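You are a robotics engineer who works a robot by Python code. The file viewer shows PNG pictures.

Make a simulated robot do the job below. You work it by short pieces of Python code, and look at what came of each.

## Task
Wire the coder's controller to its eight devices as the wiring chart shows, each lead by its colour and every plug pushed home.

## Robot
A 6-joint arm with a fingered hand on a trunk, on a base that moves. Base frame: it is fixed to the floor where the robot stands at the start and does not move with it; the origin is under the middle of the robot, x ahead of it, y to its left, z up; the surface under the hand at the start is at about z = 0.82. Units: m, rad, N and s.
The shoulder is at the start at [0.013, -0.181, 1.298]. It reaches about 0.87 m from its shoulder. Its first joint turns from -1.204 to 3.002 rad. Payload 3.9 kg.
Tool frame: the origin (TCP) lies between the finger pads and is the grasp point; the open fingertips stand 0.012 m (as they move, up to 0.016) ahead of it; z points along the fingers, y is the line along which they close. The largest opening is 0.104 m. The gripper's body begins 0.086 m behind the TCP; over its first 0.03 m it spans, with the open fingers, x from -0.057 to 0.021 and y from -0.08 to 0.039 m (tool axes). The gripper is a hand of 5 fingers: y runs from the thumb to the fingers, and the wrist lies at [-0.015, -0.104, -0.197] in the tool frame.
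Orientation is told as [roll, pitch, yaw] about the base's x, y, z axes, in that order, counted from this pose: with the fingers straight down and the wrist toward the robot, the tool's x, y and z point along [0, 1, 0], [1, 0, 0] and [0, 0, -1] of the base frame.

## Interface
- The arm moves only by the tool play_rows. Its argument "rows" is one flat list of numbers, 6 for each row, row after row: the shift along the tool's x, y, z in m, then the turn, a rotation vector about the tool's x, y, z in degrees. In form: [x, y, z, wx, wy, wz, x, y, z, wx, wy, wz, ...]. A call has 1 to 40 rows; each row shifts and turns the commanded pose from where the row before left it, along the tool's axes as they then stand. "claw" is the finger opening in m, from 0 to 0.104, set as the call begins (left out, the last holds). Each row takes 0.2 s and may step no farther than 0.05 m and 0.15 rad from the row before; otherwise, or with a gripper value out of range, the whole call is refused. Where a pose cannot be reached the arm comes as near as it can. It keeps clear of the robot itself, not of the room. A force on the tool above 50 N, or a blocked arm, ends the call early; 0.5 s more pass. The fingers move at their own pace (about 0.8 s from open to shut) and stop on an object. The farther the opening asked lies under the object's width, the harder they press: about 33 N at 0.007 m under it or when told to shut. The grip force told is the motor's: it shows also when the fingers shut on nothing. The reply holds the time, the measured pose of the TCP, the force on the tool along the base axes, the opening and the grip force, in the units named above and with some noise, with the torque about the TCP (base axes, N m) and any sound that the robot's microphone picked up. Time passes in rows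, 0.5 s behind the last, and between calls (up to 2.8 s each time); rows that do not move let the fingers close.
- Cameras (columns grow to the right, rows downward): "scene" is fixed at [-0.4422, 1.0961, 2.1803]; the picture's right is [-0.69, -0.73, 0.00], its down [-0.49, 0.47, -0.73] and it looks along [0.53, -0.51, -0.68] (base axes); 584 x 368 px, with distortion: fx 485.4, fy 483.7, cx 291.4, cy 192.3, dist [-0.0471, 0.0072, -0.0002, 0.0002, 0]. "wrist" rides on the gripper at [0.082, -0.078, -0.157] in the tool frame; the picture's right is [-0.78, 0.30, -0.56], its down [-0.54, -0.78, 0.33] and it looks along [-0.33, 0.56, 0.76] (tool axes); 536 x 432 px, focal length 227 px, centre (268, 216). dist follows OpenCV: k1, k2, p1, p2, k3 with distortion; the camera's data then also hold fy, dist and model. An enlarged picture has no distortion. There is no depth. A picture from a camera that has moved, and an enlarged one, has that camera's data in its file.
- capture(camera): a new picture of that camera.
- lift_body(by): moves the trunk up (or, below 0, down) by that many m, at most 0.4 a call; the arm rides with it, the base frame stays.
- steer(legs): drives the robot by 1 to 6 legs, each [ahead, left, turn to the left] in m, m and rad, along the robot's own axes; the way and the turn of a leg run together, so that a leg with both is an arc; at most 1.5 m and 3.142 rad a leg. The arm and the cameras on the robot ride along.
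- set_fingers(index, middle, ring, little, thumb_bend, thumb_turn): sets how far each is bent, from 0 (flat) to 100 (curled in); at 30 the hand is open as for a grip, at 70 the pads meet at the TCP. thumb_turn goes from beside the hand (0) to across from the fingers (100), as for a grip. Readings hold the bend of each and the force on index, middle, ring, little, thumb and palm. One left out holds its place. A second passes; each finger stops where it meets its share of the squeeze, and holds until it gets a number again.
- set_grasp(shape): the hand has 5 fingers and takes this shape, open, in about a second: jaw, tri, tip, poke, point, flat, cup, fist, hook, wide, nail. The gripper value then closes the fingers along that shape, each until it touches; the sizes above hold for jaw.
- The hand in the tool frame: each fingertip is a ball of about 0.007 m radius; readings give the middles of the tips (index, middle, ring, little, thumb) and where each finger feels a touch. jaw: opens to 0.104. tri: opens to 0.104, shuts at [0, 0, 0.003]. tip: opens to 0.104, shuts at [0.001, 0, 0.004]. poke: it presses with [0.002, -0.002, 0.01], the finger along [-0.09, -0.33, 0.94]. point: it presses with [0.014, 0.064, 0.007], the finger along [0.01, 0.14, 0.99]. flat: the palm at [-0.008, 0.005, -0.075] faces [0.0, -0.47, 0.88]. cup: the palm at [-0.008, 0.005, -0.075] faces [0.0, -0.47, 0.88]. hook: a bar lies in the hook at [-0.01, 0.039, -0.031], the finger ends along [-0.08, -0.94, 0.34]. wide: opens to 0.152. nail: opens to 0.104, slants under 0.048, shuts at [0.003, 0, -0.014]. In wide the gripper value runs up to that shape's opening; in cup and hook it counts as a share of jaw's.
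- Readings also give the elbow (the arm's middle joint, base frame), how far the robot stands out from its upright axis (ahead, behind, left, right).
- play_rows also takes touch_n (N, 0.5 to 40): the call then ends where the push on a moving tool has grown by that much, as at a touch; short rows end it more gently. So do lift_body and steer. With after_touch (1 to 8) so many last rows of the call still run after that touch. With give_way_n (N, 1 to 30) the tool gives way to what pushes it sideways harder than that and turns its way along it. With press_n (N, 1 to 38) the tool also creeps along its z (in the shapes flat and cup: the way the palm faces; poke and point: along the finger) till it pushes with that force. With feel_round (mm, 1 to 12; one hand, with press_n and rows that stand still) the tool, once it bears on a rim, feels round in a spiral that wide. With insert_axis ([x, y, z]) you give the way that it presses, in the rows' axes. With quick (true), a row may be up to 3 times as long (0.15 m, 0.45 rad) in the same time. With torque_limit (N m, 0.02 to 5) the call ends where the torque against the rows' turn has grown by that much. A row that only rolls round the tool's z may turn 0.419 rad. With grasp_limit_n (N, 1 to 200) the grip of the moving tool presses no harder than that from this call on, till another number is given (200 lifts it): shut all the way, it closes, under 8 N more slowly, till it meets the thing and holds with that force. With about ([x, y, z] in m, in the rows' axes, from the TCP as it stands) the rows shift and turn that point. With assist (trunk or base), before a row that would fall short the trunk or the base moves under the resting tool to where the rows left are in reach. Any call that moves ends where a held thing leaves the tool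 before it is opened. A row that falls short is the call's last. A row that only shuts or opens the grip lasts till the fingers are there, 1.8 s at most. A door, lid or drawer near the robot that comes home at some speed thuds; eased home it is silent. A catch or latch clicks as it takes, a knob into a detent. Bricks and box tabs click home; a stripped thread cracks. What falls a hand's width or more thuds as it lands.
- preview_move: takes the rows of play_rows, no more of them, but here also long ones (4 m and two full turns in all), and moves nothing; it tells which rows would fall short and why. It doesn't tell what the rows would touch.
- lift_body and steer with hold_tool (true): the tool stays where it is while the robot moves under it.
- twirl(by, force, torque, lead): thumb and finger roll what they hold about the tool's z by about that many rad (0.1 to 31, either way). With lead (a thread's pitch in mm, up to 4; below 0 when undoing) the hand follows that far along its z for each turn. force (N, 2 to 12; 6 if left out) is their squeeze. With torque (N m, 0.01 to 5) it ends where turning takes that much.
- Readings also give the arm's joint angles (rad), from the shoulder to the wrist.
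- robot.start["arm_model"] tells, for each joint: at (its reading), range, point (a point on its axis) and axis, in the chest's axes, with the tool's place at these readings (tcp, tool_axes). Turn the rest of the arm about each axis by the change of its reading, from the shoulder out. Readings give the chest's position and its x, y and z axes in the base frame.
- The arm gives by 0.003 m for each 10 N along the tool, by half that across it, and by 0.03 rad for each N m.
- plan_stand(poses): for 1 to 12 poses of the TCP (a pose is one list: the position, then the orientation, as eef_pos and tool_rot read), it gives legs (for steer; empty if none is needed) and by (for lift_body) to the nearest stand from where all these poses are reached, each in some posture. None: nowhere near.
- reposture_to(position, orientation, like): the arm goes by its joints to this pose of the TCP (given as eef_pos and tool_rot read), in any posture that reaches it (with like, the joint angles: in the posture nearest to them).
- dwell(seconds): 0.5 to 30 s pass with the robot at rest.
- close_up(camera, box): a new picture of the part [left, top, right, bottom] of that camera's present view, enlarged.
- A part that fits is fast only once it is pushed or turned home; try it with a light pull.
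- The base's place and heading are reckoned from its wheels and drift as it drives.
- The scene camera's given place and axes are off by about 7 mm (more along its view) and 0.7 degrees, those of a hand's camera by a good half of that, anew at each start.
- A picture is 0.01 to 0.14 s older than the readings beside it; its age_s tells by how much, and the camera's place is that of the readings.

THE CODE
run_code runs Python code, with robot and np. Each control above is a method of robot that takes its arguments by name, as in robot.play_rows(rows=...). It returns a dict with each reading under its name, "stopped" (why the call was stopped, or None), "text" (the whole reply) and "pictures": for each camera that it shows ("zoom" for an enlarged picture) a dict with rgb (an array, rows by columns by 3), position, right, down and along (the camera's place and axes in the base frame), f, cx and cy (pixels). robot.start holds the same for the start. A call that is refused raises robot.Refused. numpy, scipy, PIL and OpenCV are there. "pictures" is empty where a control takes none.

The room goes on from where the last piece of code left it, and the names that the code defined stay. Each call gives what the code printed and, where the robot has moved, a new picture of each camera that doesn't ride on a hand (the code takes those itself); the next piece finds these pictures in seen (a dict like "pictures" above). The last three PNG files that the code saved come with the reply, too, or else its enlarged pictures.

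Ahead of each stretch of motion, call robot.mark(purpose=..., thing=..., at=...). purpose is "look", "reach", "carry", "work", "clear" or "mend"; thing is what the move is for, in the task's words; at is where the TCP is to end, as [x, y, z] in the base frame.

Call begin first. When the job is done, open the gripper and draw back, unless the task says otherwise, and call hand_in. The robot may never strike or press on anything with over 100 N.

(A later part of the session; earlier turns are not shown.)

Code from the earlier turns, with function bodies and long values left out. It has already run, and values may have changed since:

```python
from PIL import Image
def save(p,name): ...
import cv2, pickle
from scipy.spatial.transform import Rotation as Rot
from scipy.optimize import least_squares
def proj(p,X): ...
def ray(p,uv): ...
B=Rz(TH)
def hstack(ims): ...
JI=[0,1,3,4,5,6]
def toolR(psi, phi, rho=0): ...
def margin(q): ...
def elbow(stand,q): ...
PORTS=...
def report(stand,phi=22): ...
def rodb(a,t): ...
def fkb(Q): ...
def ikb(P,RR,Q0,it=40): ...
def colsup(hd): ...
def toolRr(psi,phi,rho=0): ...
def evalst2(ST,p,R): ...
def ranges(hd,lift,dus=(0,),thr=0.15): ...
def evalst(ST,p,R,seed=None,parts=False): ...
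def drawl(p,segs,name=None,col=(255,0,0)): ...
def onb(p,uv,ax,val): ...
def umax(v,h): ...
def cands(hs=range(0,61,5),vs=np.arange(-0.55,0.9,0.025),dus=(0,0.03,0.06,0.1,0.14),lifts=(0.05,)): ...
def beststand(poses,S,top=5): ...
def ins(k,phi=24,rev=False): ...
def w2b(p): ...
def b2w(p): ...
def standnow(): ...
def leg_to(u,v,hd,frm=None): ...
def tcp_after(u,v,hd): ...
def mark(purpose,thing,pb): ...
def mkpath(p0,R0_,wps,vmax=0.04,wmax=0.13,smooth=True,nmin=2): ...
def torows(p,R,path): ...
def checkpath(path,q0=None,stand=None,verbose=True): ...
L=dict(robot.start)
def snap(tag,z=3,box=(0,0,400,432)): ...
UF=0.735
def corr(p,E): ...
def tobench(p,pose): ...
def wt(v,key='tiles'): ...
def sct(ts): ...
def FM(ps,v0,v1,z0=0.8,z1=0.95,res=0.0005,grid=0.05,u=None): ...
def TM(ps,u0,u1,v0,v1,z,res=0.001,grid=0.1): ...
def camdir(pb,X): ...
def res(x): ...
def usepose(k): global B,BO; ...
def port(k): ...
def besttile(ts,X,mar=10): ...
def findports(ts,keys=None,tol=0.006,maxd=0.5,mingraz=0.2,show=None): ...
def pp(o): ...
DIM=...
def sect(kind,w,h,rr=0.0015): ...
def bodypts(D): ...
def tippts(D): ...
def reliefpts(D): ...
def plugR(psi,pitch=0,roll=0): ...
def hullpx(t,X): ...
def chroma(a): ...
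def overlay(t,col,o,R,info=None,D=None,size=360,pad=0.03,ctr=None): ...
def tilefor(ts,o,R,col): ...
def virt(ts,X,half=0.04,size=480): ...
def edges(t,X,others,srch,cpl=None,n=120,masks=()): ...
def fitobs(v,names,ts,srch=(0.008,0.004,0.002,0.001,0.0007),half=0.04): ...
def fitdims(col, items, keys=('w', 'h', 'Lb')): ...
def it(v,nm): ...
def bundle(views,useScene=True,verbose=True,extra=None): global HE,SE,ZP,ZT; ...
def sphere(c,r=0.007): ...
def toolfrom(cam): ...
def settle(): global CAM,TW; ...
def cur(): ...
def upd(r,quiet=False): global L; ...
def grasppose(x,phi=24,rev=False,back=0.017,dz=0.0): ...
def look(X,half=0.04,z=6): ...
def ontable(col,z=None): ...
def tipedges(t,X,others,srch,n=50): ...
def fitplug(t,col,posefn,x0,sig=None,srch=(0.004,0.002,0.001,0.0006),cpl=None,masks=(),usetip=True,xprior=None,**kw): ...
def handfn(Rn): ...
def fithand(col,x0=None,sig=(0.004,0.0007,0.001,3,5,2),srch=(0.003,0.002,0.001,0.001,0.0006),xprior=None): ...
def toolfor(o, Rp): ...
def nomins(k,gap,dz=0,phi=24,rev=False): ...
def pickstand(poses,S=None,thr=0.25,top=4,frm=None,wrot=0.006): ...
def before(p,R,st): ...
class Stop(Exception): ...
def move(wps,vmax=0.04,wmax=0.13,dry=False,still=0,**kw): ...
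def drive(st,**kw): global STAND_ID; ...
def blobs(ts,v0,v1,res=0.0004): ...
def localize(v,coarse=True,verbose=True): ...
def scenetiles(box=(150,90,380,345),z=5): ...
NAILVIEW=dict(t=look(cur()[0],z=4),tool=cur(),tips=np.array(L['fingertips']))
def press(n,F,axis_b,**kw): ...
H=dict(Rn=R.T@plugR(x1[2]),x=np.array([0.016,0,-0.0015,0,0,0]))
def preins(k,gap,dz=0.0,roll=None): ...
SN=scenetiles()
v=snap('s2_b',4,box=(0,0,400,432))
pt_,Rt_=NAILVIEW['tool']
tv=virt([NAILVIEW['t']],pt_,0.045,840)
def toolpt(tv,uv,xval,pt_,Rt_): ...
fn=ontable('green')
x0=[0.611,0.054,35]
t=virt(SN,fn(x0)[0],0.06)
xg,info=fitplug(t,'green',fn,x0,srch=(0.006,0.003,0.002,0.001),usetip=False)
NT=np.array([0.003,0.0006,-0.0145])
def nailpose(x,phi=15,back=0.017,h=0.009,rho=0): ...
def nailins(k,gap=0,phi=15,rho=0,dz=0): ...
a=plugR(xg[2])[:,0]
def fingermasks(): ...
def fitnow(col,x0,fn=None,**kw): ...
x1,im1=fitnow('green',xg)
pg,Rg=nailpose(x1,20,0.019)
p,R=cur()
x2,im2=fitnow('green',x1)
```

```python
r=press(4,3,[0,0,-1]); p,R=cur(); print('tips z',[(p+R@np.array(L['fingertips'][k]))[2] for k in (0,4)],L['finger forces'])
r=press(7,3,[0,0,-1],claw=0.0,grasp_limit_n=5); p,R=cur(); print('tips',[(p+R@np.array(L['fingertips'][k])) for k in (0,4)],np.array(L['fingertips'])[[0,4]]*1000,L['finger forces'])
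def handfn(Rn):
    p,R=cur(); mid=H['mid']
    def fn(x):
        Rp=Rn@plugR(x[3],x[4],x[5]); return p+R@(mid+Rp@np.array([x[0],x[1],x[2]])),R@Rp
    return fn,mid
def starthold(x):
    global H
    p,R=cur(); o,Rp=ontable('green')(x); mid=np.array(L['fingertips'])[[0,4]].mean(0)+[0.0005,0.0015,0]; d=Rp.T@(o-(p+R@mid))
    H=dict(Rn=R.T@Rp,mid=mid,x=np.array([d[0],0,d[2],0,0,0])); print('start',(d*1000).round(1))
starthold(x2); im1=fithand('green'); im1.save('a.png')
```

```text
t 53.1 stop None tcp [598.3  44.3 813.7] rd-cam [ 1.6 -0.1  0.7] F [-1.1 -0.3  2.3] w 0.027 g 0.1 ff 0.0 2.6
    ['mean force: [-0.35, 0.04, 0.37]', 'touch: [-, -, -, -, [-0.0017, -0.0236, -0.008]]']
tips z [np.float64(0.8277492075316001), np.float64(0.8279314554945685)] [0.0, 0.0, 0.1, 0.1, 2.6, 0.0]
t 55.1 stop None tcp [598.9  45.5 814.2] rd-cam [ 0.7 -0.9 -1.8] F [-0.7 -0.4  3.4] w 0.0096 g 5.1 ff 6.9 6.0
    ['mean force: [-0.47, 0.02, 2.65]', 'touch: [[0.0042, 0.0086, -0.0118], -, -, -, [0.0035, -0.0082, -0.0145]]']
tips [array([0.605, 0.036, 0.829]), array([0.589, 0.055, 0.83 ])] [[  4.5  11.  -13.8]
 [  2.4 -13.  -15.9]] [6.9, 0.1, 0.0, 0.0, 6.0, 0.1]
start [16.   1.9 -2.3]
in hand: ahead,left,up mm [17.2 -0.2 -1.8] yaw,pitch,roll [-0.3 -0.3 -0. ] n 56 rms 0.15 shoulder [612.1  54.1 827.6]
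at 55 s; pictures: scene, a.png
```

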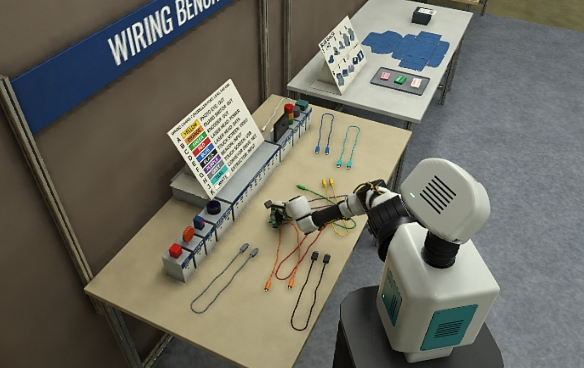

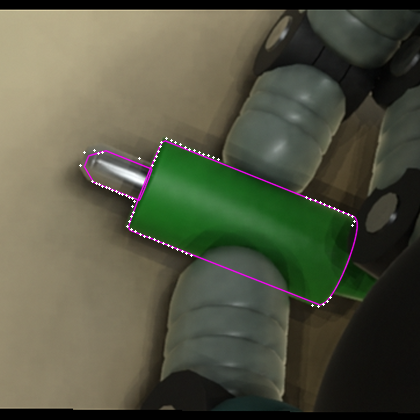

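```python
p,R=cur(); mark('carry','green lead plug to encoder OUT',nailins('enc',0,20)[0])
r=move([(p+[0,0,0.03],R)],vmax=0.008); print(np.array(L['fingertips'])[[0,4]]*1000,L['finger forces'])
xa=H['x'].copy(); im1=fithand('green',xprior=xa)
r=upd(robot.play_rows(rows=[0.]*6*2,claw=0.0,grasp_limit_n=12)); print(np.array(L['fingertips'])[[0,4]]*1000,L['finger forces'])
im2=fithand('green',xprior=xa); hstack([im1,im2]).save('a.png')
```

```text
t 56.6 stop None tcp [598.   45.2 840.3] rd-cam [ 0.5 -1.   0.9] F [ 0.4 -0.7 -0.2] w 0.0092 g 3.1 ff 3.1 3.0
    ['touch: [[0.0034, 0.0064, -0.0133], -, -, -, [0.0025, -0.0083, -0.0137]]']
    miss mm [-0.8 -0.3 -3.8] deg [ 0.02 -0.03  0.15] margin 0.51
[[  4.1  11.  -11.9]
 [  3.1 -13.8 -14.5]] [3.1, 0.0, 0.0, 0.0, 3.0, 0.0]
in hand: ahead,left,up mm [17.2  0.2 -2.6] yaw,pitch,roll [-1.  -2.1 -0.1] n 54 rms 0.09 shoulder [611.1  54.  852.4]
t 57.6 stop None tcp [598.   45.3 840.2] rd-cam [ 0.5 -1.   0.8] F [0.2 0.6 0.4] w 0.0081 g 5.4 ff 5.8 5.5
    ['mean force: [-0.14, -0.22, -0.16]', 'touch: [[0.0041, 0.0057, -0.0139], -, -, -, [0.003, -0.0078, -0.0135]]']
[[  3.7  10.  -12.7]
 [  3.1 -13.8 -14.5]] [5.8, 0.0, 0.0, 0.1, 5.5, 0.0]
in hand: ahead,left,up mm [17.4  0.3 -2.5] yaw,pitch,roll [-1.1 -1.6 -0. ] n 58 rms 0.15 shoulder [611.2  54.3 852.5]
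at 58 s; pictures: scene, a.png
```

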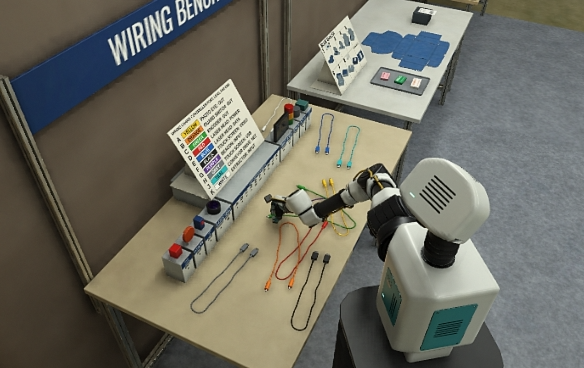

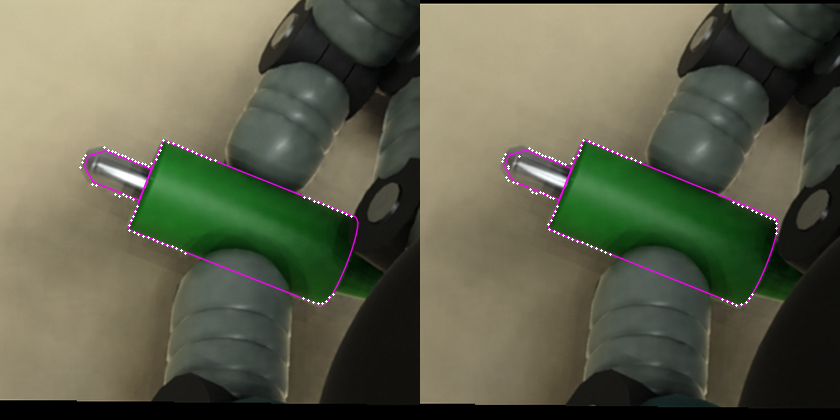

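```python
CMD=None
def move(wps,vmax=0.04,wmax=0.13,dry=False,still=0,**kw):
    global CMD
    p,R=cur() if CMD is None else (w2b(CMD[0]),B.T@CMD[1])
    path=mkpath(p,R,wps,vmax,wmax); rows=torows(p,R,path)+[0.]*6*still
    mg,we,ez,q=checkpath(path,verbose=dry)
    pv=robot.preview_move(rows=rows)
    if dry: print(pv['text'].split('\n')[0]); return
    if we>0.002 or ez<0.885 or 'every row is in reach' not in pv['text']: 
        print('NOT MOVED',mg,we,ez,pv['text']); raise Stop('path')
    r=upd(robot.play_rows(rows=rows,**kw)); pc,Rc=cur()
    print('    miss mm',np.round((pc-wps[-1][0])*1000,1),'deg',np.round(np.degrees(Rot.from_matrix(Rc@wps[-1][1].T).as_rotvec()),2),'margin %.2f'%mg)
    CMD=None
    if r['stopped'] and not ('touch_n' in kw and 'as was asked' in r['stopped']): raise Stop(r['stopped'])
    return r
p,R=cur(); pi_,Ri=preins('enc',0.085,0.012); print(pi_)
r=move([(p+[0.005,0.05,0.03],toolR(28,20)),(pi_+[-0.01,-0.08,0.005],toolR(10,20)),(pi_,Ri)],vmax=0.022,claw=0.0); print(L['finger forces'])
xa=H['x'].copy(); im1=fithand('green',xprior=xa)
v=snap('s2_c',5,box=(0,0,330,432)); localize(v,coarse=False)
hstack([im1,Image.fromarray(v['base']['rgb'])]).save('a.png')
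SN=scenetiles(); TM(SN,0.27,0.8,-0.5,0.45,0.826).save('b.png')
```

```text
[0.625 0.336 0.87 ]
t 61.8 stop None tcp [626.2 336.6 870.3] rd-cam [ 1.9 -1.2  0.7] F [-0.1  0.3 -0.1] w 0.0079 g 5.7 ff 5.4 5.0
    ['touch: [[0.0032, 0.0056, -0.0132], -, -, -, [0.0016, -0.0079, -0.0136]]']
    miss mm [0.9 0.6 0.5] deg [ 0.07 -0.12  0.03] margin 0.41
[5.4, 0.0, 0.1, 0.1, 5.0, 0.0]
in hand: ahead,left,up mm [17.5  0.6 -2.6] yaw,pitch,roll [ 1.4 -3.4  0. ] n 53 rms 0.19 shoulder [641.8 337.5 882.5]
located; stand [-0.012  0.5   35.984  0.05 ] resid dv,dz mm {'guard': (0.3, -0.1), 'enc': (0.1, -0.1), 'photo': (0.1, 0.0), 'power': (-0.0, -0.0), 'data': (0.1, 0.0), 'A': (0.1, 0.1), 'B': (0.1, 0.1), 'C': (0.1, -0.0)}
at 62 s; pictures: scene, a.png, b.png
```

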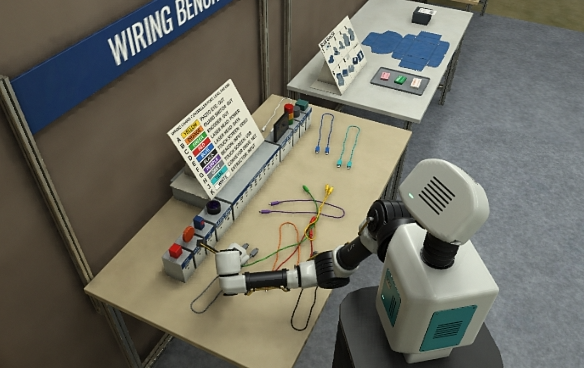

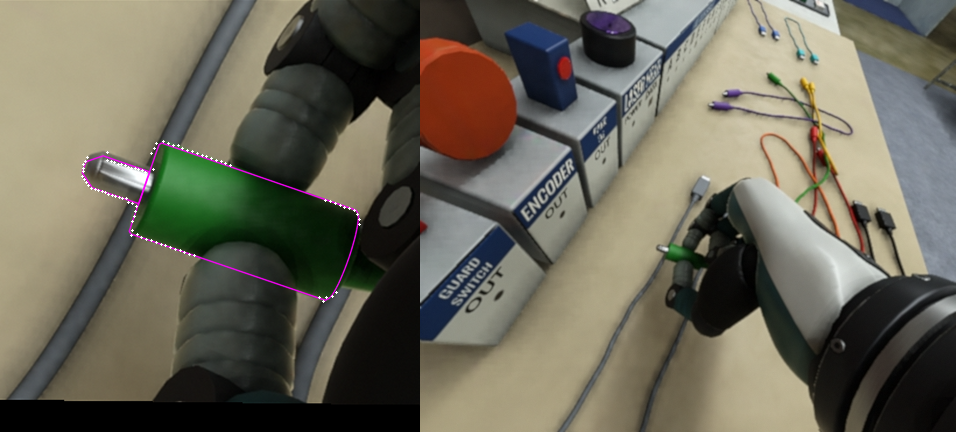

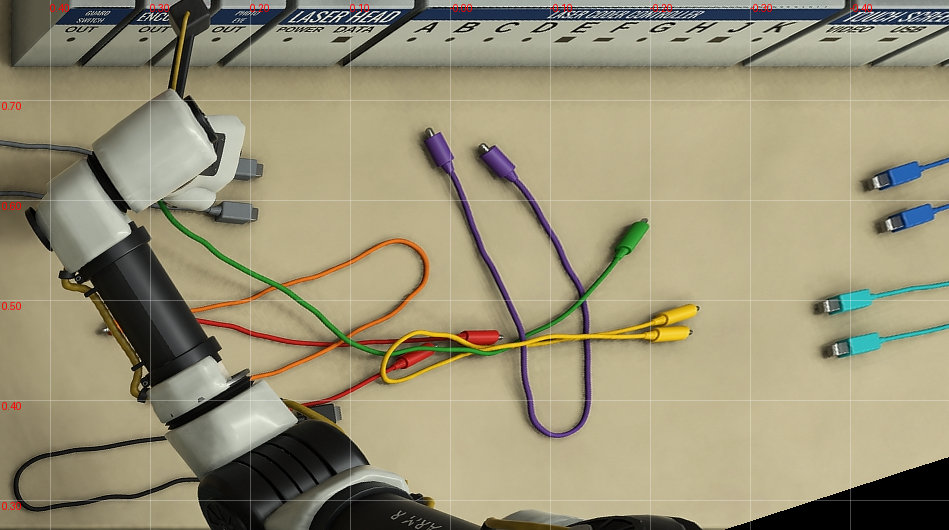

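```python
p,R=cur(); o=p+R@H['o']; Rp=R@H['R']; t=virt([look(o)],o-0.008*Rp[:,0],0.025,800)
im=t['rgb'].copy(); D=DIM['green']
for xx in (0,-0.03):
    c=np.c_[np.full(48,xx),sect('round',D['w'],D['w'])]@Rp.T+o
    for q in proj(t,c): cv2.circle(im,(int(round(q[0])),int(round(q[1]))),1,(255,0,255),-1)
hstack([Image.fromarray(np.clip(t['rgb']*1.4,0,255).astype(np.uint8)),Image.fromarray(im)]).save('a.png')
```

```text
at 62 s; pictures: a.png
```

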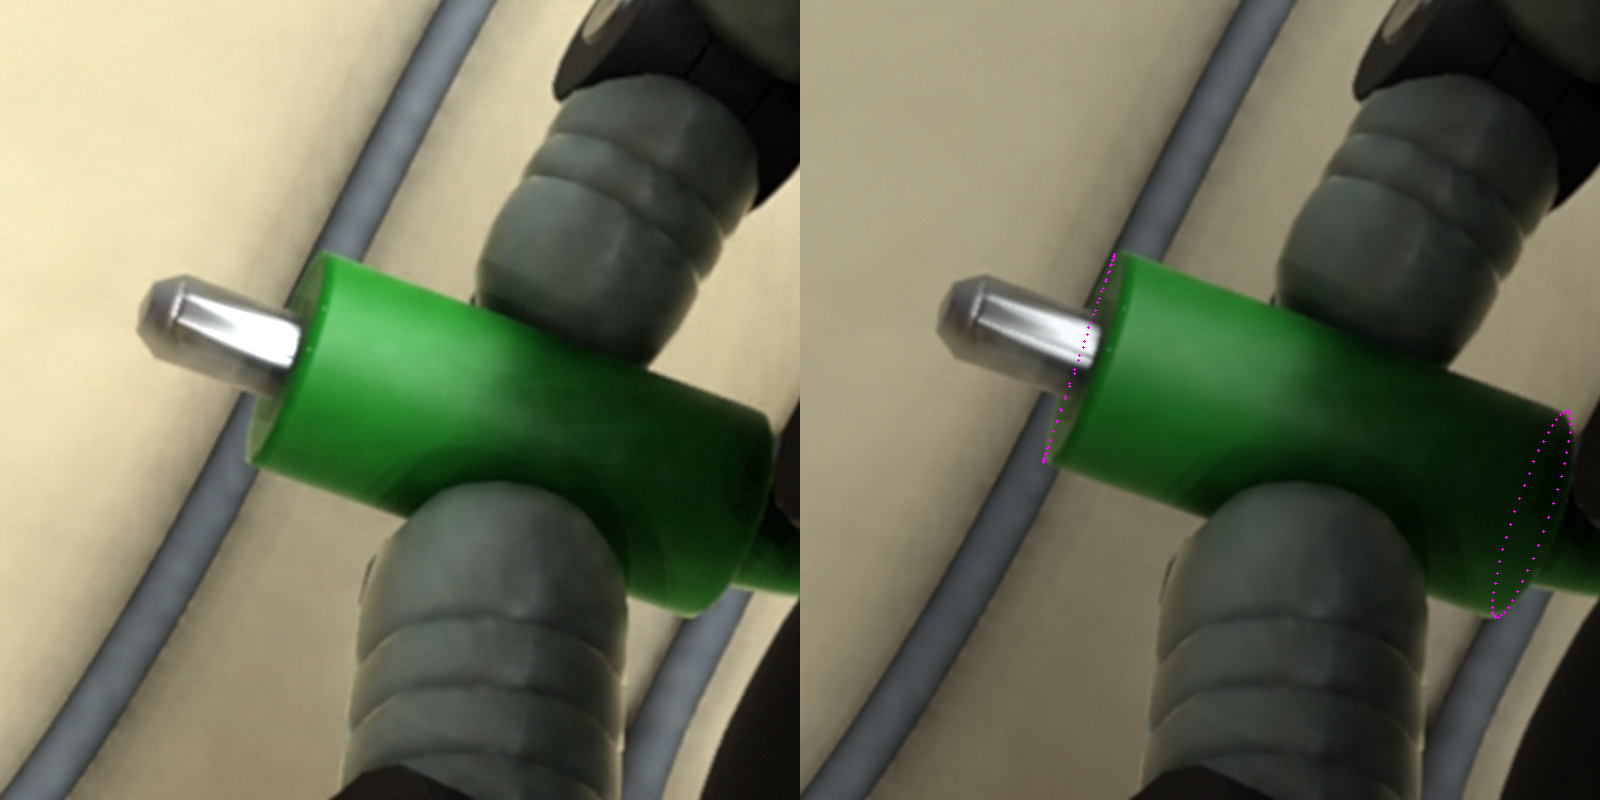

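```python
def rimedges(t,o,R,D,srch,masks=()):
    s=sect(D['kind'],D['w']-0.0004,D['h']-0.0004)
    if D['kind']=='box':
        a=np.linspace(-0.36,0.36,14); s=np.r_[np.c_[a*D['w'],0*a+D['h']/2-0.0004],np.c_[0*a[::2]+D['w']/2-0.0004,a[::2]*D['h']],np.c_[0*a[::2]-D['w']/2+0.0004,a[::2]*D['h']]]
        nr=np.r_[np.tile([0,1.],(14,1)),np.tile([1.,0],(7,1)),np.tile([-1.,0],(7,1))]
    else: nr=s/np.linalg.norm(s,axis=1)[:,None]
    X=np.c_[np.full(len(s),-0.0002 if D['kind']=='round' else -0.0004),s]; vd=R.T@(t['position']-o); vd/=np.linalg.norm(vd)
    k=(nr@vd[1:])>0.42; X=X[k]
    P=proj(t,X@R.T+o); A=proj(t,(X+[0.001,0,0])@R.T+o)-P; A/=np.linalg.norm(A,axis=1)[:,None]
    img=cv2.GaussianBlur(t['rgb'],(0,0),0.7).astype(np.float32); ds=np.arange(-srch-1,srch+1.01,0.5); G=P[:,None]+ds[None,:,None]*A[:,None]
    pr=cv2.remap(img,G[...,0].astype(np.float32),G[...,1].astype(np.float32),cv2.INTER_LINEAR); q=np.linalg.norm(pr[:,4:]-pr[:,:-4],axis=2)
    E=[];keep=[]
    for i in range(len(P)):
        thr=max(7,0.25*q[i].max()); pk=[j for j in range(1,q.shape[1]-1) if q[i,j]>=thr and q[i,j]>=q[i,max(0,j-3):j+4].max()]
        if pk and all(cv2.pointPolygonTest(hullpx(t,O).astype(np.float32),tuple(map(float,P[i])),True)<-2 for O in masks): E.append(P[i]+ds[2:-2][pk[0]]*A[i]); keep.append(i)
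    return X[keep],np.array(E).reshape(-1,2),A[keep]
def fitplug(t,col,posefn,x0,sig=None,srch=(0.004,0.002,0.001,0.0006),cpl=None,masks=(),usetip=True,xprior=None,rim=False,**kw):
    D=DIM[col]; x=np.array(x0,float); xp=np.array(x0 if xprior is None else xprior,float)
    def pts(x,fn):
        o,R=posefn(x); return fn(D)@R.T+o
    pxm=t['f']/np.linalg.norm(posefn(x)[0]-t['position']); Z2=np.zeros((0,2))
    for n_,s in enumerate(srch):
        sp=max(2.,round(s*pxm))
        E,N,cpl=edges(t,pts(x,bodypts),[pts(x,tippts),pts(x,reliefpts)],sp,cpl,masks=masks)
        if len(E)<10: return x,dict(n=len(E),rms=9,E=E,cpl=cpl)
        E2,N2=tipedges(t,pts(x,tippts),[pts(x,bodypts)]+list(masks),sp) if usetip and s<0.0012 else (Z2,Z2)
        X3,E3,A3=rimedges(t,*posefn(x),D,round(max(s*1.5,0.001)*pxm),masks) if rim and n_>0 else (None,Z2,Z2)
        def res(x):
            o,R=posefn(x)
            r=((proj(t,pts(x,bodypts))@N.T).max(0)-(E*N).sum(1))/pxm/0.0002
            if len(E2): r=np.r_[r,((proj(t,pts(x,tippts))@N2.T).max(0)-(E2*N2).sum(1))/pxm/0.0005]
            if len(E3): r=np.r_[r,((proj(t,X3@R.T+o)-E3)*A3).sum(1)/pxm/0.00015]
            return r if sig is None else np.r_[r,np.repeat((x-xp)/np.array(sig)/4,30)]
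        so=least_squares(res,x,loss='soft_l1' if s>0.0009 else 'cauchy',x_scale='jac'); x=so.x
    r=so.fun[:len(E)]
    return x,dict(n=len(E),rms=float(np.sqrt(np.mean(np.minimum(r*r,9)))*0.2),E=np.vstack([E,E2,E3]),cpl=cpl,mean=float(np.median(r)*0.2))
def fithand(col,x0=None,sig=(0.004,0.0007,0.001,5,8,2),srch=(0.003,0.002,0.0015,0.001,0.0006),xprior=None,pad=0.024,size=480):
    fn,mid=handfn(H['Rn']); x0=H['x'] if x0 is None else x0; o,R=fn(x0); t=virt([look(o+R@[-0.01,0,0])],o+R@[-0.01,0,0],0.032,480)
    x,info=fitplug(t,col,fn,x0,sig=sig,srch=srch,masks=fingermasks(),xprior=xprior,rim=True); o,Rp=fn(x); p,Rt=cur()
    H.update(x=x,o=Rt.T@(o-p),R=Rt.T@Rp,col=col,info=info)
    print('in hand: ahead,left,up mm',(x[:3]*1000).round(1),'yaw,pitch,roll',x[3:].round(1),'n',info['n'],'rms %.2f'%info['rms'],'tip',((o+Rp[:,0]*DIM[col]['Lt'])*1000).round(1))
    t['rgb']=np.clip(t['rgb']*1.3,0,255).astype(np.uint8)
    return overlay(t,col,o,Rp,info,size=size,pad=pad)
fithand('green',x0=np.array([0.0175,0.0005,-0.002,4,3,0]),xprior=np.array([0.0175,0,-0.002,0,0,0]),size=720).save('a.png')
```

```text
in hand: ahead,left,up mm [16.7  0.4 -3.1] yaw,pitch,roll [ 5.3  5.9 -0.9] n 57 rms 0.16 tip [650.5 338.8 885.9]
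at 62 s; pictures: a.png
```

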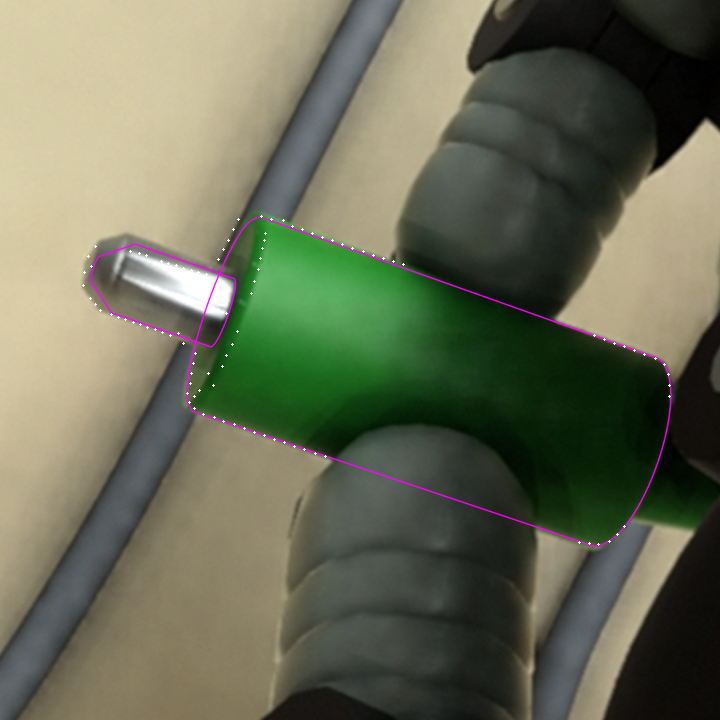

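```python
for c in DIM:
    if DIM[c]['kind']=='round': DIM[c].update(tw=0.0054,th=0.0054,Lt=0.0095)
XP=np.array([0.0175,0,-0.002,0,0,0])
fithand('green',xprior=XP)
pi_,Ri=preins('enc',0.004); mark('work','green lead plug into encoder OUT',preins('enc',-0.0095)[0])
r=move([(pi_+[-0.02,0,0],Ri),(pi_,Ri)],vmax=0.015)
def tiperr(k):
    p,R=cur(); o=p+R@H['o']; Rp=R@H['R']; tip=o+Rp[:,0]*DIM[H['col']]['Lt']; e=Rot.from_matrix(Rp).as_euler('ZYX',degrees=True)
    print('tip - socket mm',((tip-port(k))*1000).round(1),'yaw,pitch,roll',(e*[1,-1,1]).round(1)); return tip-port(k)
im=fithand('green',xprior=XP); tiperr('enc')
p,R=cur(); t=look(port('enc'),z=4); tv=virt([t],port('enc')-[0.01,0,0],0.04,480); q=proj(tv,port('enc')+np.c_[np.zeros(48),sect('round',0.0066,0.0066)]); i2=tv['rgb'].copy(); cv2.polylines(i2,[np.int32(q)],True,(255,0,0))
hstack([im,Image.fromarray(i2)]).save('a.png')
```

```text
in hand: ahead,left,up mm [16.9  0.6 -2.6] yaw,pitch,roll [ 4.8  6.6 -0.6] n 57 rms 0.16 tip [651.1 338.9 886.8]
t 64.3 stop None tcp [703.5 337.7 857.7] rd-cam [ 1.6 -2.7 -0.2] F [-1.2 -0.7 -0.1] w 0.0075 g 5.0 ff 5.3 5.2
    ['touch: [[0.0028, 0.0042, -0.0126], -, -, -, [0.0029, -0.0091, -0.0132]]']
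    miss mm [-0.7  2.  -0.1] deg [ 0.15  0.16 -0.17] margin 0.30
in hand: ahead,left,up mm [17.   0.7 -3.2] yaw,pitch,roll [ 3.9  7.8 -0.2] n 58 rms 0.08 tip [730.6 337.5 870.3]
tip - socket mm [-4.4  1.6 -0.2] yaw,pitch,roll [-1.1  1.   0.4]
at 65 s; pictures: scene, a.png
```

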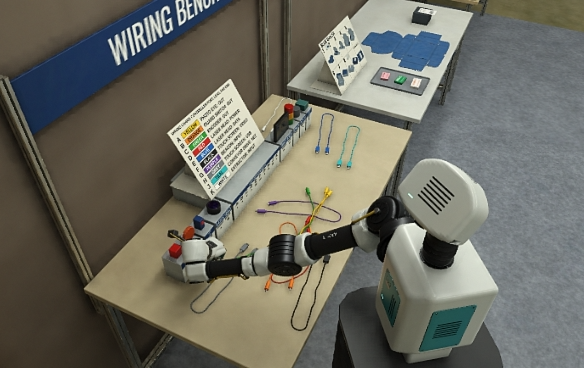

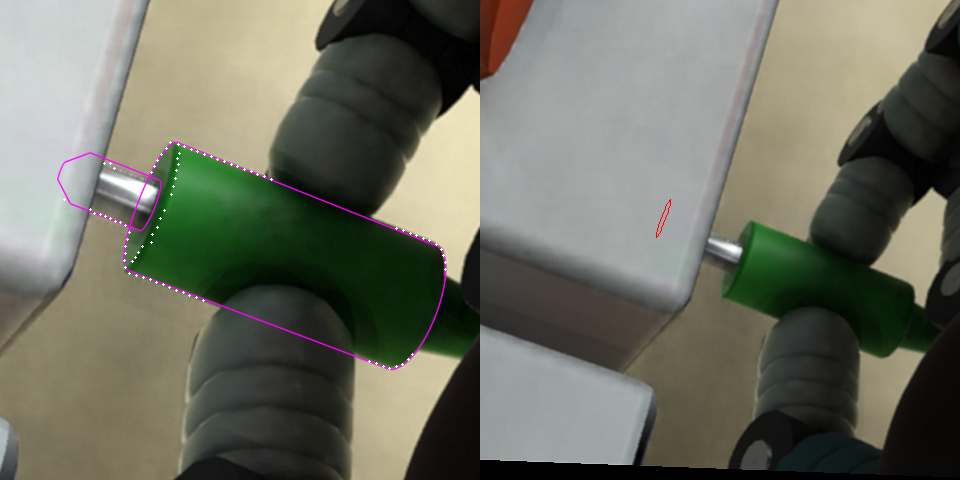

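```python
p,R=cur(); e=tiperr('enc'); p1=p-[0,e[1],e[2]]+[0.001,0,0]
r=move([(p1,R),(p1+[0.015,0,0],R)],vmax=0.002,touch_n=4); tiperr('enc'); print(L['finger forces'],L['ft_torque'])
p,R=cur(); tv=virt([look(port('enc'),z=4)],port('enc')-[0.01,0,0],0.04,480); save(tv,'a.png')
```

```text
tip - socket mm [-4.4  1.6 -0.2] yaw,pitch,roll [-1.1  1.   0.4]
NOT MOVED 0.0 0.2121035463832554 1.1514080572742373 would fall short: row 8 (row 8: joint 3 at its end (1 is at the shoulder); short by 0.004 m and 0.0 rad; another posture of the arm reaches the last pose; with assist the robot looks for a place from which the rows are in reach)
fingertips at the last pose, as now bent (base frame): [[0.551, 0.559, 0.872], [0.526, 0.564, 0.913], [0.508, 0.562, 0.916], [0.497, 0.559, 0.918], [0.544, 0.582, 0.874]]
Traceback (most recent call last):
  File "code55", line 2, in <module>
    r=move([(p1,R),(p1+[0.015,0,0],R)],vmax=0.002,touch_n=4); tiperr('enc'); print(L['finger forces'],L['ft_torque'])
  File "code51", line 10, in move
    print('NOT MOVED',mg,we,ez,pv['text']); raise Stop('path')
                                            ^^^^^^^^^^^^^^^^^^
Stop: path
at 65 s; pictures: scene
```

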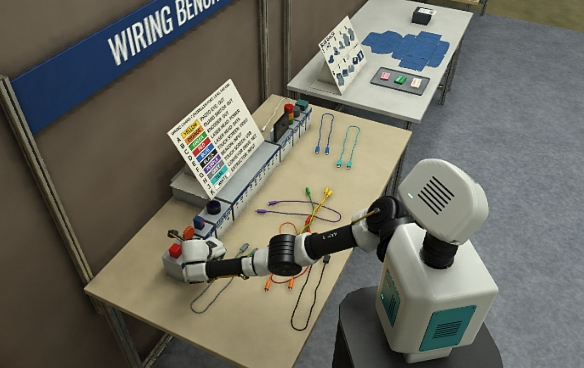

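```python
p,R=cur(); s=standnow()
for dl in (0,-0.03,-0.05,-0.07,-0.1):
    st=s+[0,0,0,dl]; al,Q,W=evalst([st],p+[0.018,0,0],R,np.array(L['joint angles']),True); print(dl,al.round(2),Q[0,JI].round(2))
r=upd(robot.lift_body(by=-0.06,hold_tool=True)); im=fithand('green',xprior=XP); tiperr('enc'); im.save('a.png'); print(np.array(L['joint angles'])[JI],standnow())
```

```text
0 [[ 1.95  0.74  0.03  2.43  0.67  0.77  1.55 -0.1   0.81]] [ 0.8   0.34  0.38 -0.43 -1.34  2.23]
-0.03 [[ 1.97  0.75 -0.26  2.35  0.75  0.72  1.42 -0.15  0.84]] [ 0.99  0.35  0.09 -0.51 -1.26  2.28]
-0.05 [[2.01 0.76 0.07 2.42 0.57 0.82 1.15 0.16 0.71]] [ 0.86  0.36  0.42 -0.44 -1.44  2.18]
-0.07 [[1.97 0.77 0.21 2.44 0.48 0.86 1.01 0.28 0.68]] [ 0.82  0.37  0.56 -0.42 -1.52  2.14]
-0.1 [[1.95 0.79 0.34 2.46 0.38 0.92 0.84 0.4  0.68]] [ 0.8   0.38  0.69 -0.41 -1.62  2.09]
t 66.5 stop None tcp [702.5 336.2 859.4] rd-cam [ 1.5 -3.8  0.3] F [-0.7  0.1  0.4] w 0.0075 g 5.4 ff 5.5 5.0
    ['touch: [[0.0026, 0.0045, -0.0136], -, -, -, [0.0028, -0.0081, -0.0132]]']
in hand: ahead,left,up mm [17.1  0.8 -3.6] yaw,pitch,roll [ 4.   7.9 -0.2] n 58 rms 0.14 tip [729.6 336.  871.7]
tip - socket mm [-5.4  0.1  1.1] yaw,pitch,roll [-1.1  1.1  0.4]
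[ 0.667  0.374  0.81  -0.38  -1.634  2.131] [-0.012  0.5   35.984 -0.01 ]
at 67 s; pictures: scene, a.png
```

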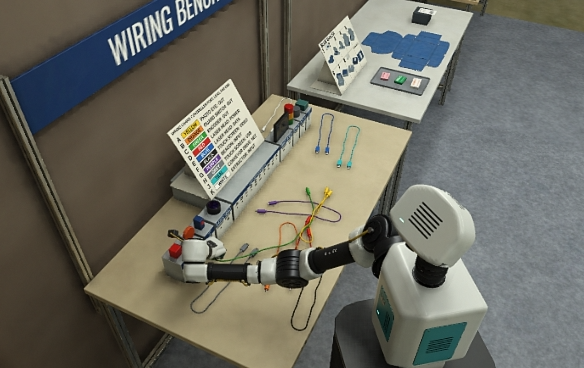

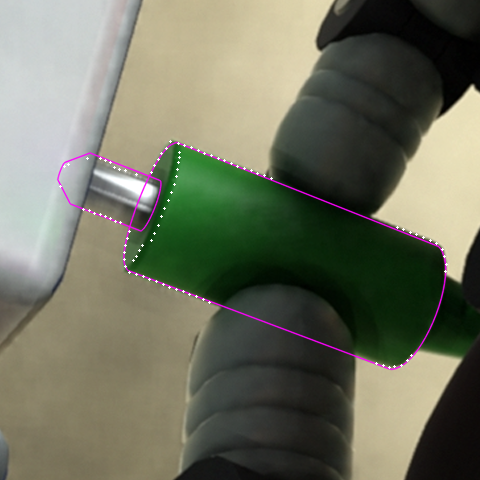

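```python
p,R=cur(); e=tiperr('enc'); p1=p-[0,e[1],e[2]+0.0005]+[0.002,0,0]
r=move([(p1,R),(p1+[0.016,0,0],R)],vmax=0.002,touch_n=4); tiperr('enc'); print(L['finger forces'],L['ft_torque'])
p,R=cur(); tv=virt([look(port('enc'),z=4)],port('enc')-[0.01,0,0],0.04,480); save(tv,'a.png')
```

```text
tip - socket mm [-5.4  0.1  1.1] yaw,pitch,roll [-1.1  1.1  0.4]
t 68.8 stop stopped in row 8: the force on the tool changed by as much as was asked; the commanded pose now lies on the row's line, as far along as the tool got tcp [711.2 336.4 855.6] rd-cam [ 1.7 -2.1 -1. ] F [-1.3 -0.7  0.8] w 0.0069 g 12.5 ff 11.1 10.1
    ['touch: [[0.003, 0.0059, -0.0115], -, -, -, [0.0026, -0.0084, -0.0147]]', "stopped in row 8: the force on the tool changed by as much as was asked; the commanded pose now lies on the row's line, as far along as the tool got"]
    miss mm [-9.3  0.3 -2.1] deg [-0.08 -0.06 -0.02] margin 0.39
tip - socket mm [ 3.3  0.3 -2.6] yaw,pitch,roll [-1.1  1.2  0.3]
[11.1, 0.0, 0.1, 0.0, 10.1, 0.0] [0.0, -0.01, 0.02]
at 69 s; pictures: scene, a.png
```

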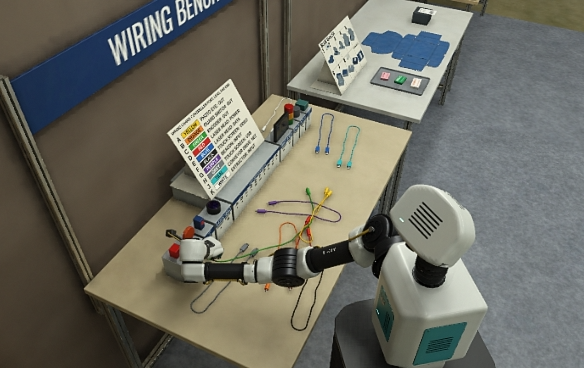

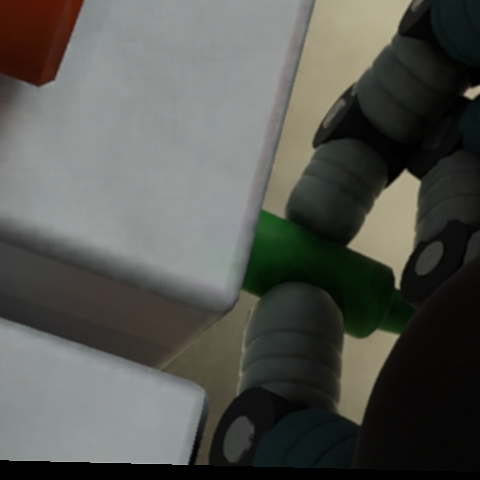

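```python
def rearview(k,size=420):
    p,R=cur(); o=p+R@H['o']; Rp=R@H['R']; t=virt([look(o-0.015*Rp[:,0])],o-0.015*Rp[:,0],0.03,480); t['rgb']=np.clip(t['rgb']*1.5,0,255).astype(np.uint8)
    im=np.array(overlay(t,H['col'],o,Rp,size=size,pad=0.027,ctr=o-0.015*Rp[:,0])); return Image.fromarray(im)
im1=rearview('enc')
r=press(6,10,[1,0,0]); tiperr('enc'); print(L['finger forces'],L['ft_torque'])
im2=rearview('enc'); hstack([im1,im2]).save('a.png')
```

```text
t 70.2 stop None tcp [713.9 335.4 855.9] rd-cam [ 0.4 -1.3 -0.2] F [-8.7 -1.2 -0.1] w 0.0069 g 12.0 ff 11.1 9.7
    ['mean force: [-5.22, -3.29, -0.2]', 'touch: [[0.0025, 0.0065, -0.0127], -, -, -, [0.0043, -0.0074, -0.013]]']
tip - socket mm [ 6.  -0.7 -2.4] yaw,pitch,roll [-1.1  1.   0.3]
[11.1, 0.0, 0.0, 0.1, 9.7, 0.0] [0.07, -0.11, 0.0]
at 70 s; pictures: scene, a.png
```

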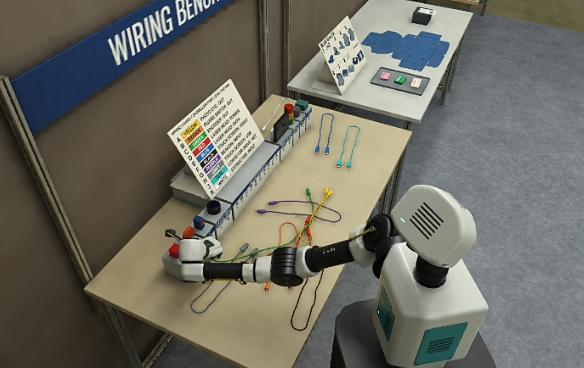

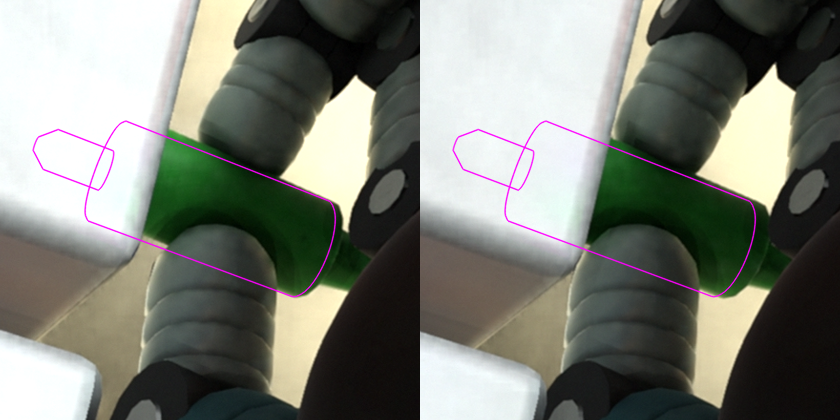

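```python
def sceneview(X,half=0.05,size=480):
    pb=sct([robot.capture(camera='scene')['pictures']['scene']])[0]; c=proj(pb,X)
    t=sct([robot.close_up(camera='scene',box=[float(c[0]-30),float(c[1]-19),float(c[0]+30),float(c[1]+19)])['pictures']['zoom']]); return virt(t,X,half,size)
def sockfn(k,col):
    def fn(x):
        R=plugR(x[1],x[2],x[3] if len(x)>3 else 0); return port(k)+R[:,0]*(x[0]-DIM[col]['Lt']),R
    return fn
settle(); fn=sockfn('enc','green'); x0=np.array([0.004,0,0]); o,Rp=fn(x0)
def boxmask(k): return np.array([[u,PORTS[k]+v,z] for u in (UF,UF+0.08) for v in (-0.06,0.06) for z in (0.91,0.921)])
t=virt([look(o-0.015*Rp[:,0])],o-0.015*Rp[:,0],0.03,480); t['rgb']=np.clip(t['rgb']*1.5,0,255).astype(np.uint8)
p,R=cur(); mid=p+R@(np.array(L['fingertips'])[[0,4]].mean(0)+[0.0005,0.0015,0]); print('mid-socket',(mid-port('enc'))*1000)
x,info=fitplug(t,'green',fn,x0,sig=(0.01,10,10),masks=fingermasks()+[boxmask('enc')],usetip=False,cpl=np.array([-0.7,-0.65])); print(x*[1000,1,1],info['n'],info['rms'])
ts=sceneview(port('enc')-[0.02,0,0])
hstack([overlay(t,'green',*fn(x),info,size=480,ctr=o-0.015*Rp[:,0]),overlay(ts,'green',*fn(x),size=480,pad=0.05)]).save('a.png')
```

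```text
mid-socket [-21.208  -0.485   0.422]
[ 4.904 -0.758  2.32 ] 19 0.07466059333820797
at 70 s; pictures: a.png
```

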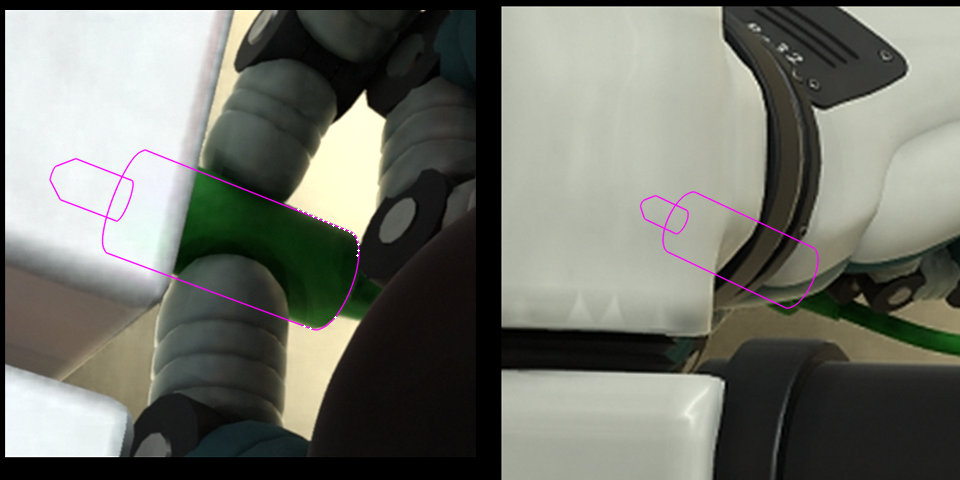

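```python
def depth(k,x0=None,show=True):
    col=H['col']; fn=sockfn(k,col); p,R=cur(); o=p+R@H['o']; Rp=R@H['R']
    x0=np.array([(o+Rp[:,0]*DIM[col]['Lt']-port(k))[0]-0.001,0,0]) if x0 is None else np.array(x0,float); o,Rp=fn(x0)
    t=virt([look(o-0.015*Rp[:,0])],o-0.015*Rp[:,0],0.03,480); t['rgb']=np.clip(t['rgb']*1.5,0,255).astype(np.uint8)
    x,info=fitplug(t,col,fn,x0,sig=(0.01,10,10),masks=fingermasks()+[boxmask(k)],usetip=False,cpl=H['info']['cpl']); print('depth mm, yaw, pitch',(x*[1000,1,1]).round(1),info['n'],round(info['rms'],2))
    return overlay(t,col,*fn(x),info,size=420,ctr=o-0.015*Rp[:,0])
r=press(8,18,[1,0,0],claw=0.0,grasp_limit_n=25); tiperr('enc'); print(L['finger forces'],L['ft_torque'])
depth('enc').save('a.png')
```

```text
t 72.2 stop None tcp [721.5 335.6 856.3] rd-cam [-0.4 -2.5 -0.1] F [-13.4  -0.7   0.9] w 0.0064 g 25.3 ff 23.8 22.9
    ['mean force: [-11.23, -5.26, 0.52]', 'touch: [[0.0034, 0.0062, -0.0122], -, -, -, [0.0028, -0.0071, -0.0128]]', 'heard: snap']
tip - socket mm [13.7 -0.4 -1.9] yaw,pitch,roll [-1.1  1.1  0.4]
[23.8, 0.1, 0.0, 0.0, 22.9, 0.0] [0.09, -0.18, 0.02]
depth mm, yaw, pitch [12.7 -1.1 -0.5] 14 0.08
at 72 s; pictures: scene, a.png
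```

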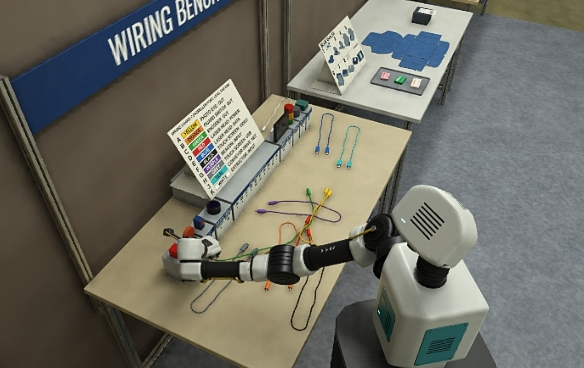

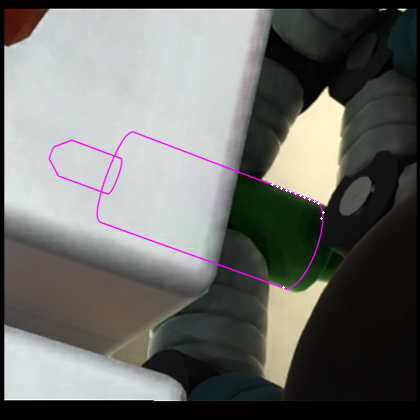

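```python
r=press(5,3,[-1,0,0]); tiperr('enc'); print(L['finger forces'],L['ft_torque'])
depth('enc',[0.0095,0,0]).save('a.png')
```

```text
t 73.4 stop None tcp [716.9 337.9 855.9] rd-cam [ 1.  -2.3  0.1] F [ 6.1 -0.6 -1.9] w 0.006 g 25.7 ff 24.8 23.6
    ['mean force: [0.65, -0.7, -0.37]', 'touch: [[0.0032, 0.0048, -0.0123], -, -, -, [0.0049, -0.0079, -0.0135]]']
tip - socket mm [ 9.1  1.9 -2.4] yaw,pitch,roll [-0.8  1.1  0.5]
[24.8, 0.0, 0.0, 0.0, 23.6, 0.1] [-0.05, 0.11, 0.05]
depth mm, yaw, pitch [ 8.3 -6.5  4.4] 22 0.09
at 73 s; pictures: scene, a.png
```

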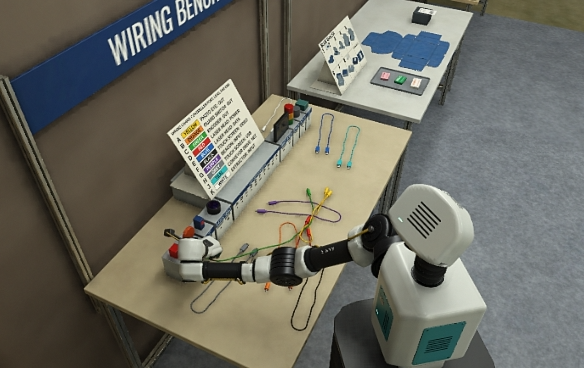

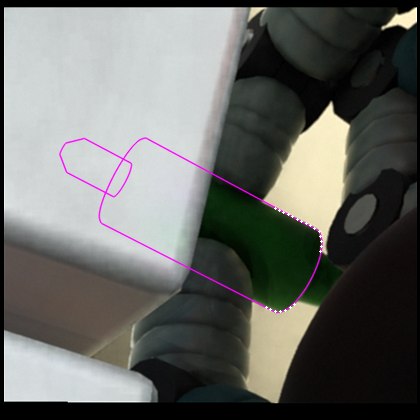

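```python
p,R=cur(); r=move([(p+[0.003,-0.002,0.0],R)],vmax=0.002,still=2); tiperr('enc'); print(L['finger forces'],L['ft_torque'])
depth('enc',[0.0095,0,0]).save('a.png')
```

```text
t 74.7 stop None tcp [718.6 336.7 856.3] rd-cam [ 0.1 -2.7 -0.3] F [-1.   4.2 -0.2] w 0.006 g 25.2 ff 24.1 25.6
    ['mean force: [-1.65, 2.19, 0.43]', 'touch: [[0.0031, 0.0045, -0.0125], -, -, -, [0.0044, -0.0085, -0.0132]]']
    miss mm [-1.4  0.8  0.4] deg [ 0.   -0.01  0.02] margin 0.46
tip - socket mm [10.7  0.7 -2. ] yaw,pitch,roll [-0.8  1.1  0.5]
[24.1, 0.1, 0.1, 0.0, 25.6, 0.0] [-0.03, 0.01, 0.11]
depth mm, yaw, pitch [ 9.4 -3.9  4.5] 19 0.13
at 75 s; pictures: scene, a.png
```

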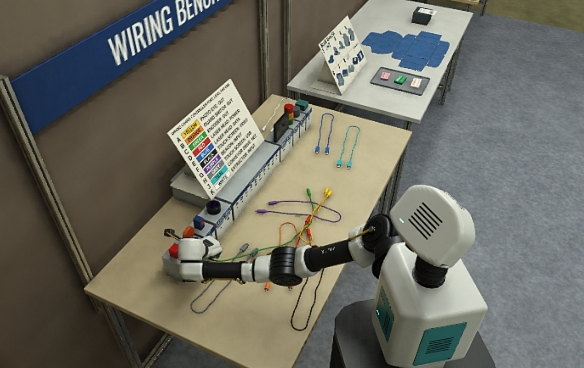

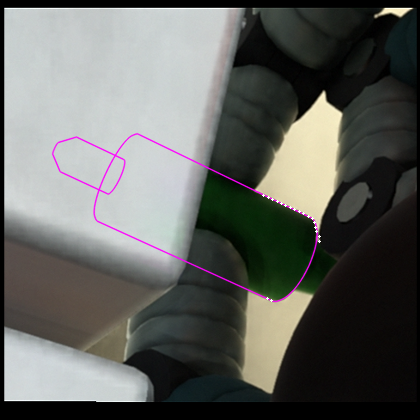

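```python
p,R=cur(); mark('clear','green lead plug',p+[-0.08,-0.02,0.06])
r=upd(robot.play_rows(rows=[0.]*6,claw=0.026))
r=move([(p+[-0.008,0,0.03],R),(p+[-0.085,-0.02,0.06],toolR(8,22))],vmax=0.03)
def seat(k,col,size=420,x0=None):
    fn=sockfn(k,col); x0=np.array([DIM[col]['Lt'],0,0]) if x0 is None else x0; o,Rp=fn(x0)
    t=virt([look(o-0.012*Rp[:,0])],o-0.012*Rp[:,0],0.032,480); t['rgb']=np.clip(t['rgb']*1.2,0,255).astype(np.uint8)
    x,info=fitplug(t,col,fn,x0,sig=(0.01,10,10),masks=fingermasks(),usetip=False,srch=(0.003,0.002,0.001,0.0007)); print(k,'depth mm, yaw, pitch',(x*[1000,1,1]).round(1),info['n'],round(info['rms'],2))
    return hstack([Image.fromarray(t['rgb']).resize((size,size)),overlay(t,col,*fn(x),info,size=size,ctr=o-0.012*Rp[:,0],pad=0.032)])
v=snap('s2_d',5,box=(0,0,330,432)); localize(v,coarse=False)
seat('enc','green').save('a.png')
SN=scenetiles(); TM(SN,0.27,0.8,-0.5,0.45,0.826).save('b.png')
```

```text
t 76.1 stop None tcp [718.2 334.5 856.8] rd-cam [ 1.5 -2.7 -0.3] F [ 0.3 -0.2  1.1] w 0.0273 g 0.0 ff 0.0 0.0
    ['mean force: [-0.86, 1.12, 0.53]']
t 78.5 stop None tcp [634.2 316.8 915.4] rd-cam [ 1.1 -3.1  0.5] F [ 0.  -0.2 -0.2] w 0.0266 g 0.0 ff 0.0 0.0
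    miss mm [ 0.7  0.1 -0.9] deg [-0.04  0.17  0.05] margin 0.22
located; stand [-0.012  0.499 36.022 -0.01 ] resid dv,dz mm {'guard': (0.5, 0.3), 'photo': (0.6, 1.0), 'power': (0.7, 1.3), 'data': (1.0, 1.6), 'A': (1.4, 2.0), 'B': (1.7, 2.1)}
enc depth mm, yaw, pitch [ 9.2 -0.6  2.5] 96 0.12
at 79 s; pictures: scene, a.png, b.png
```

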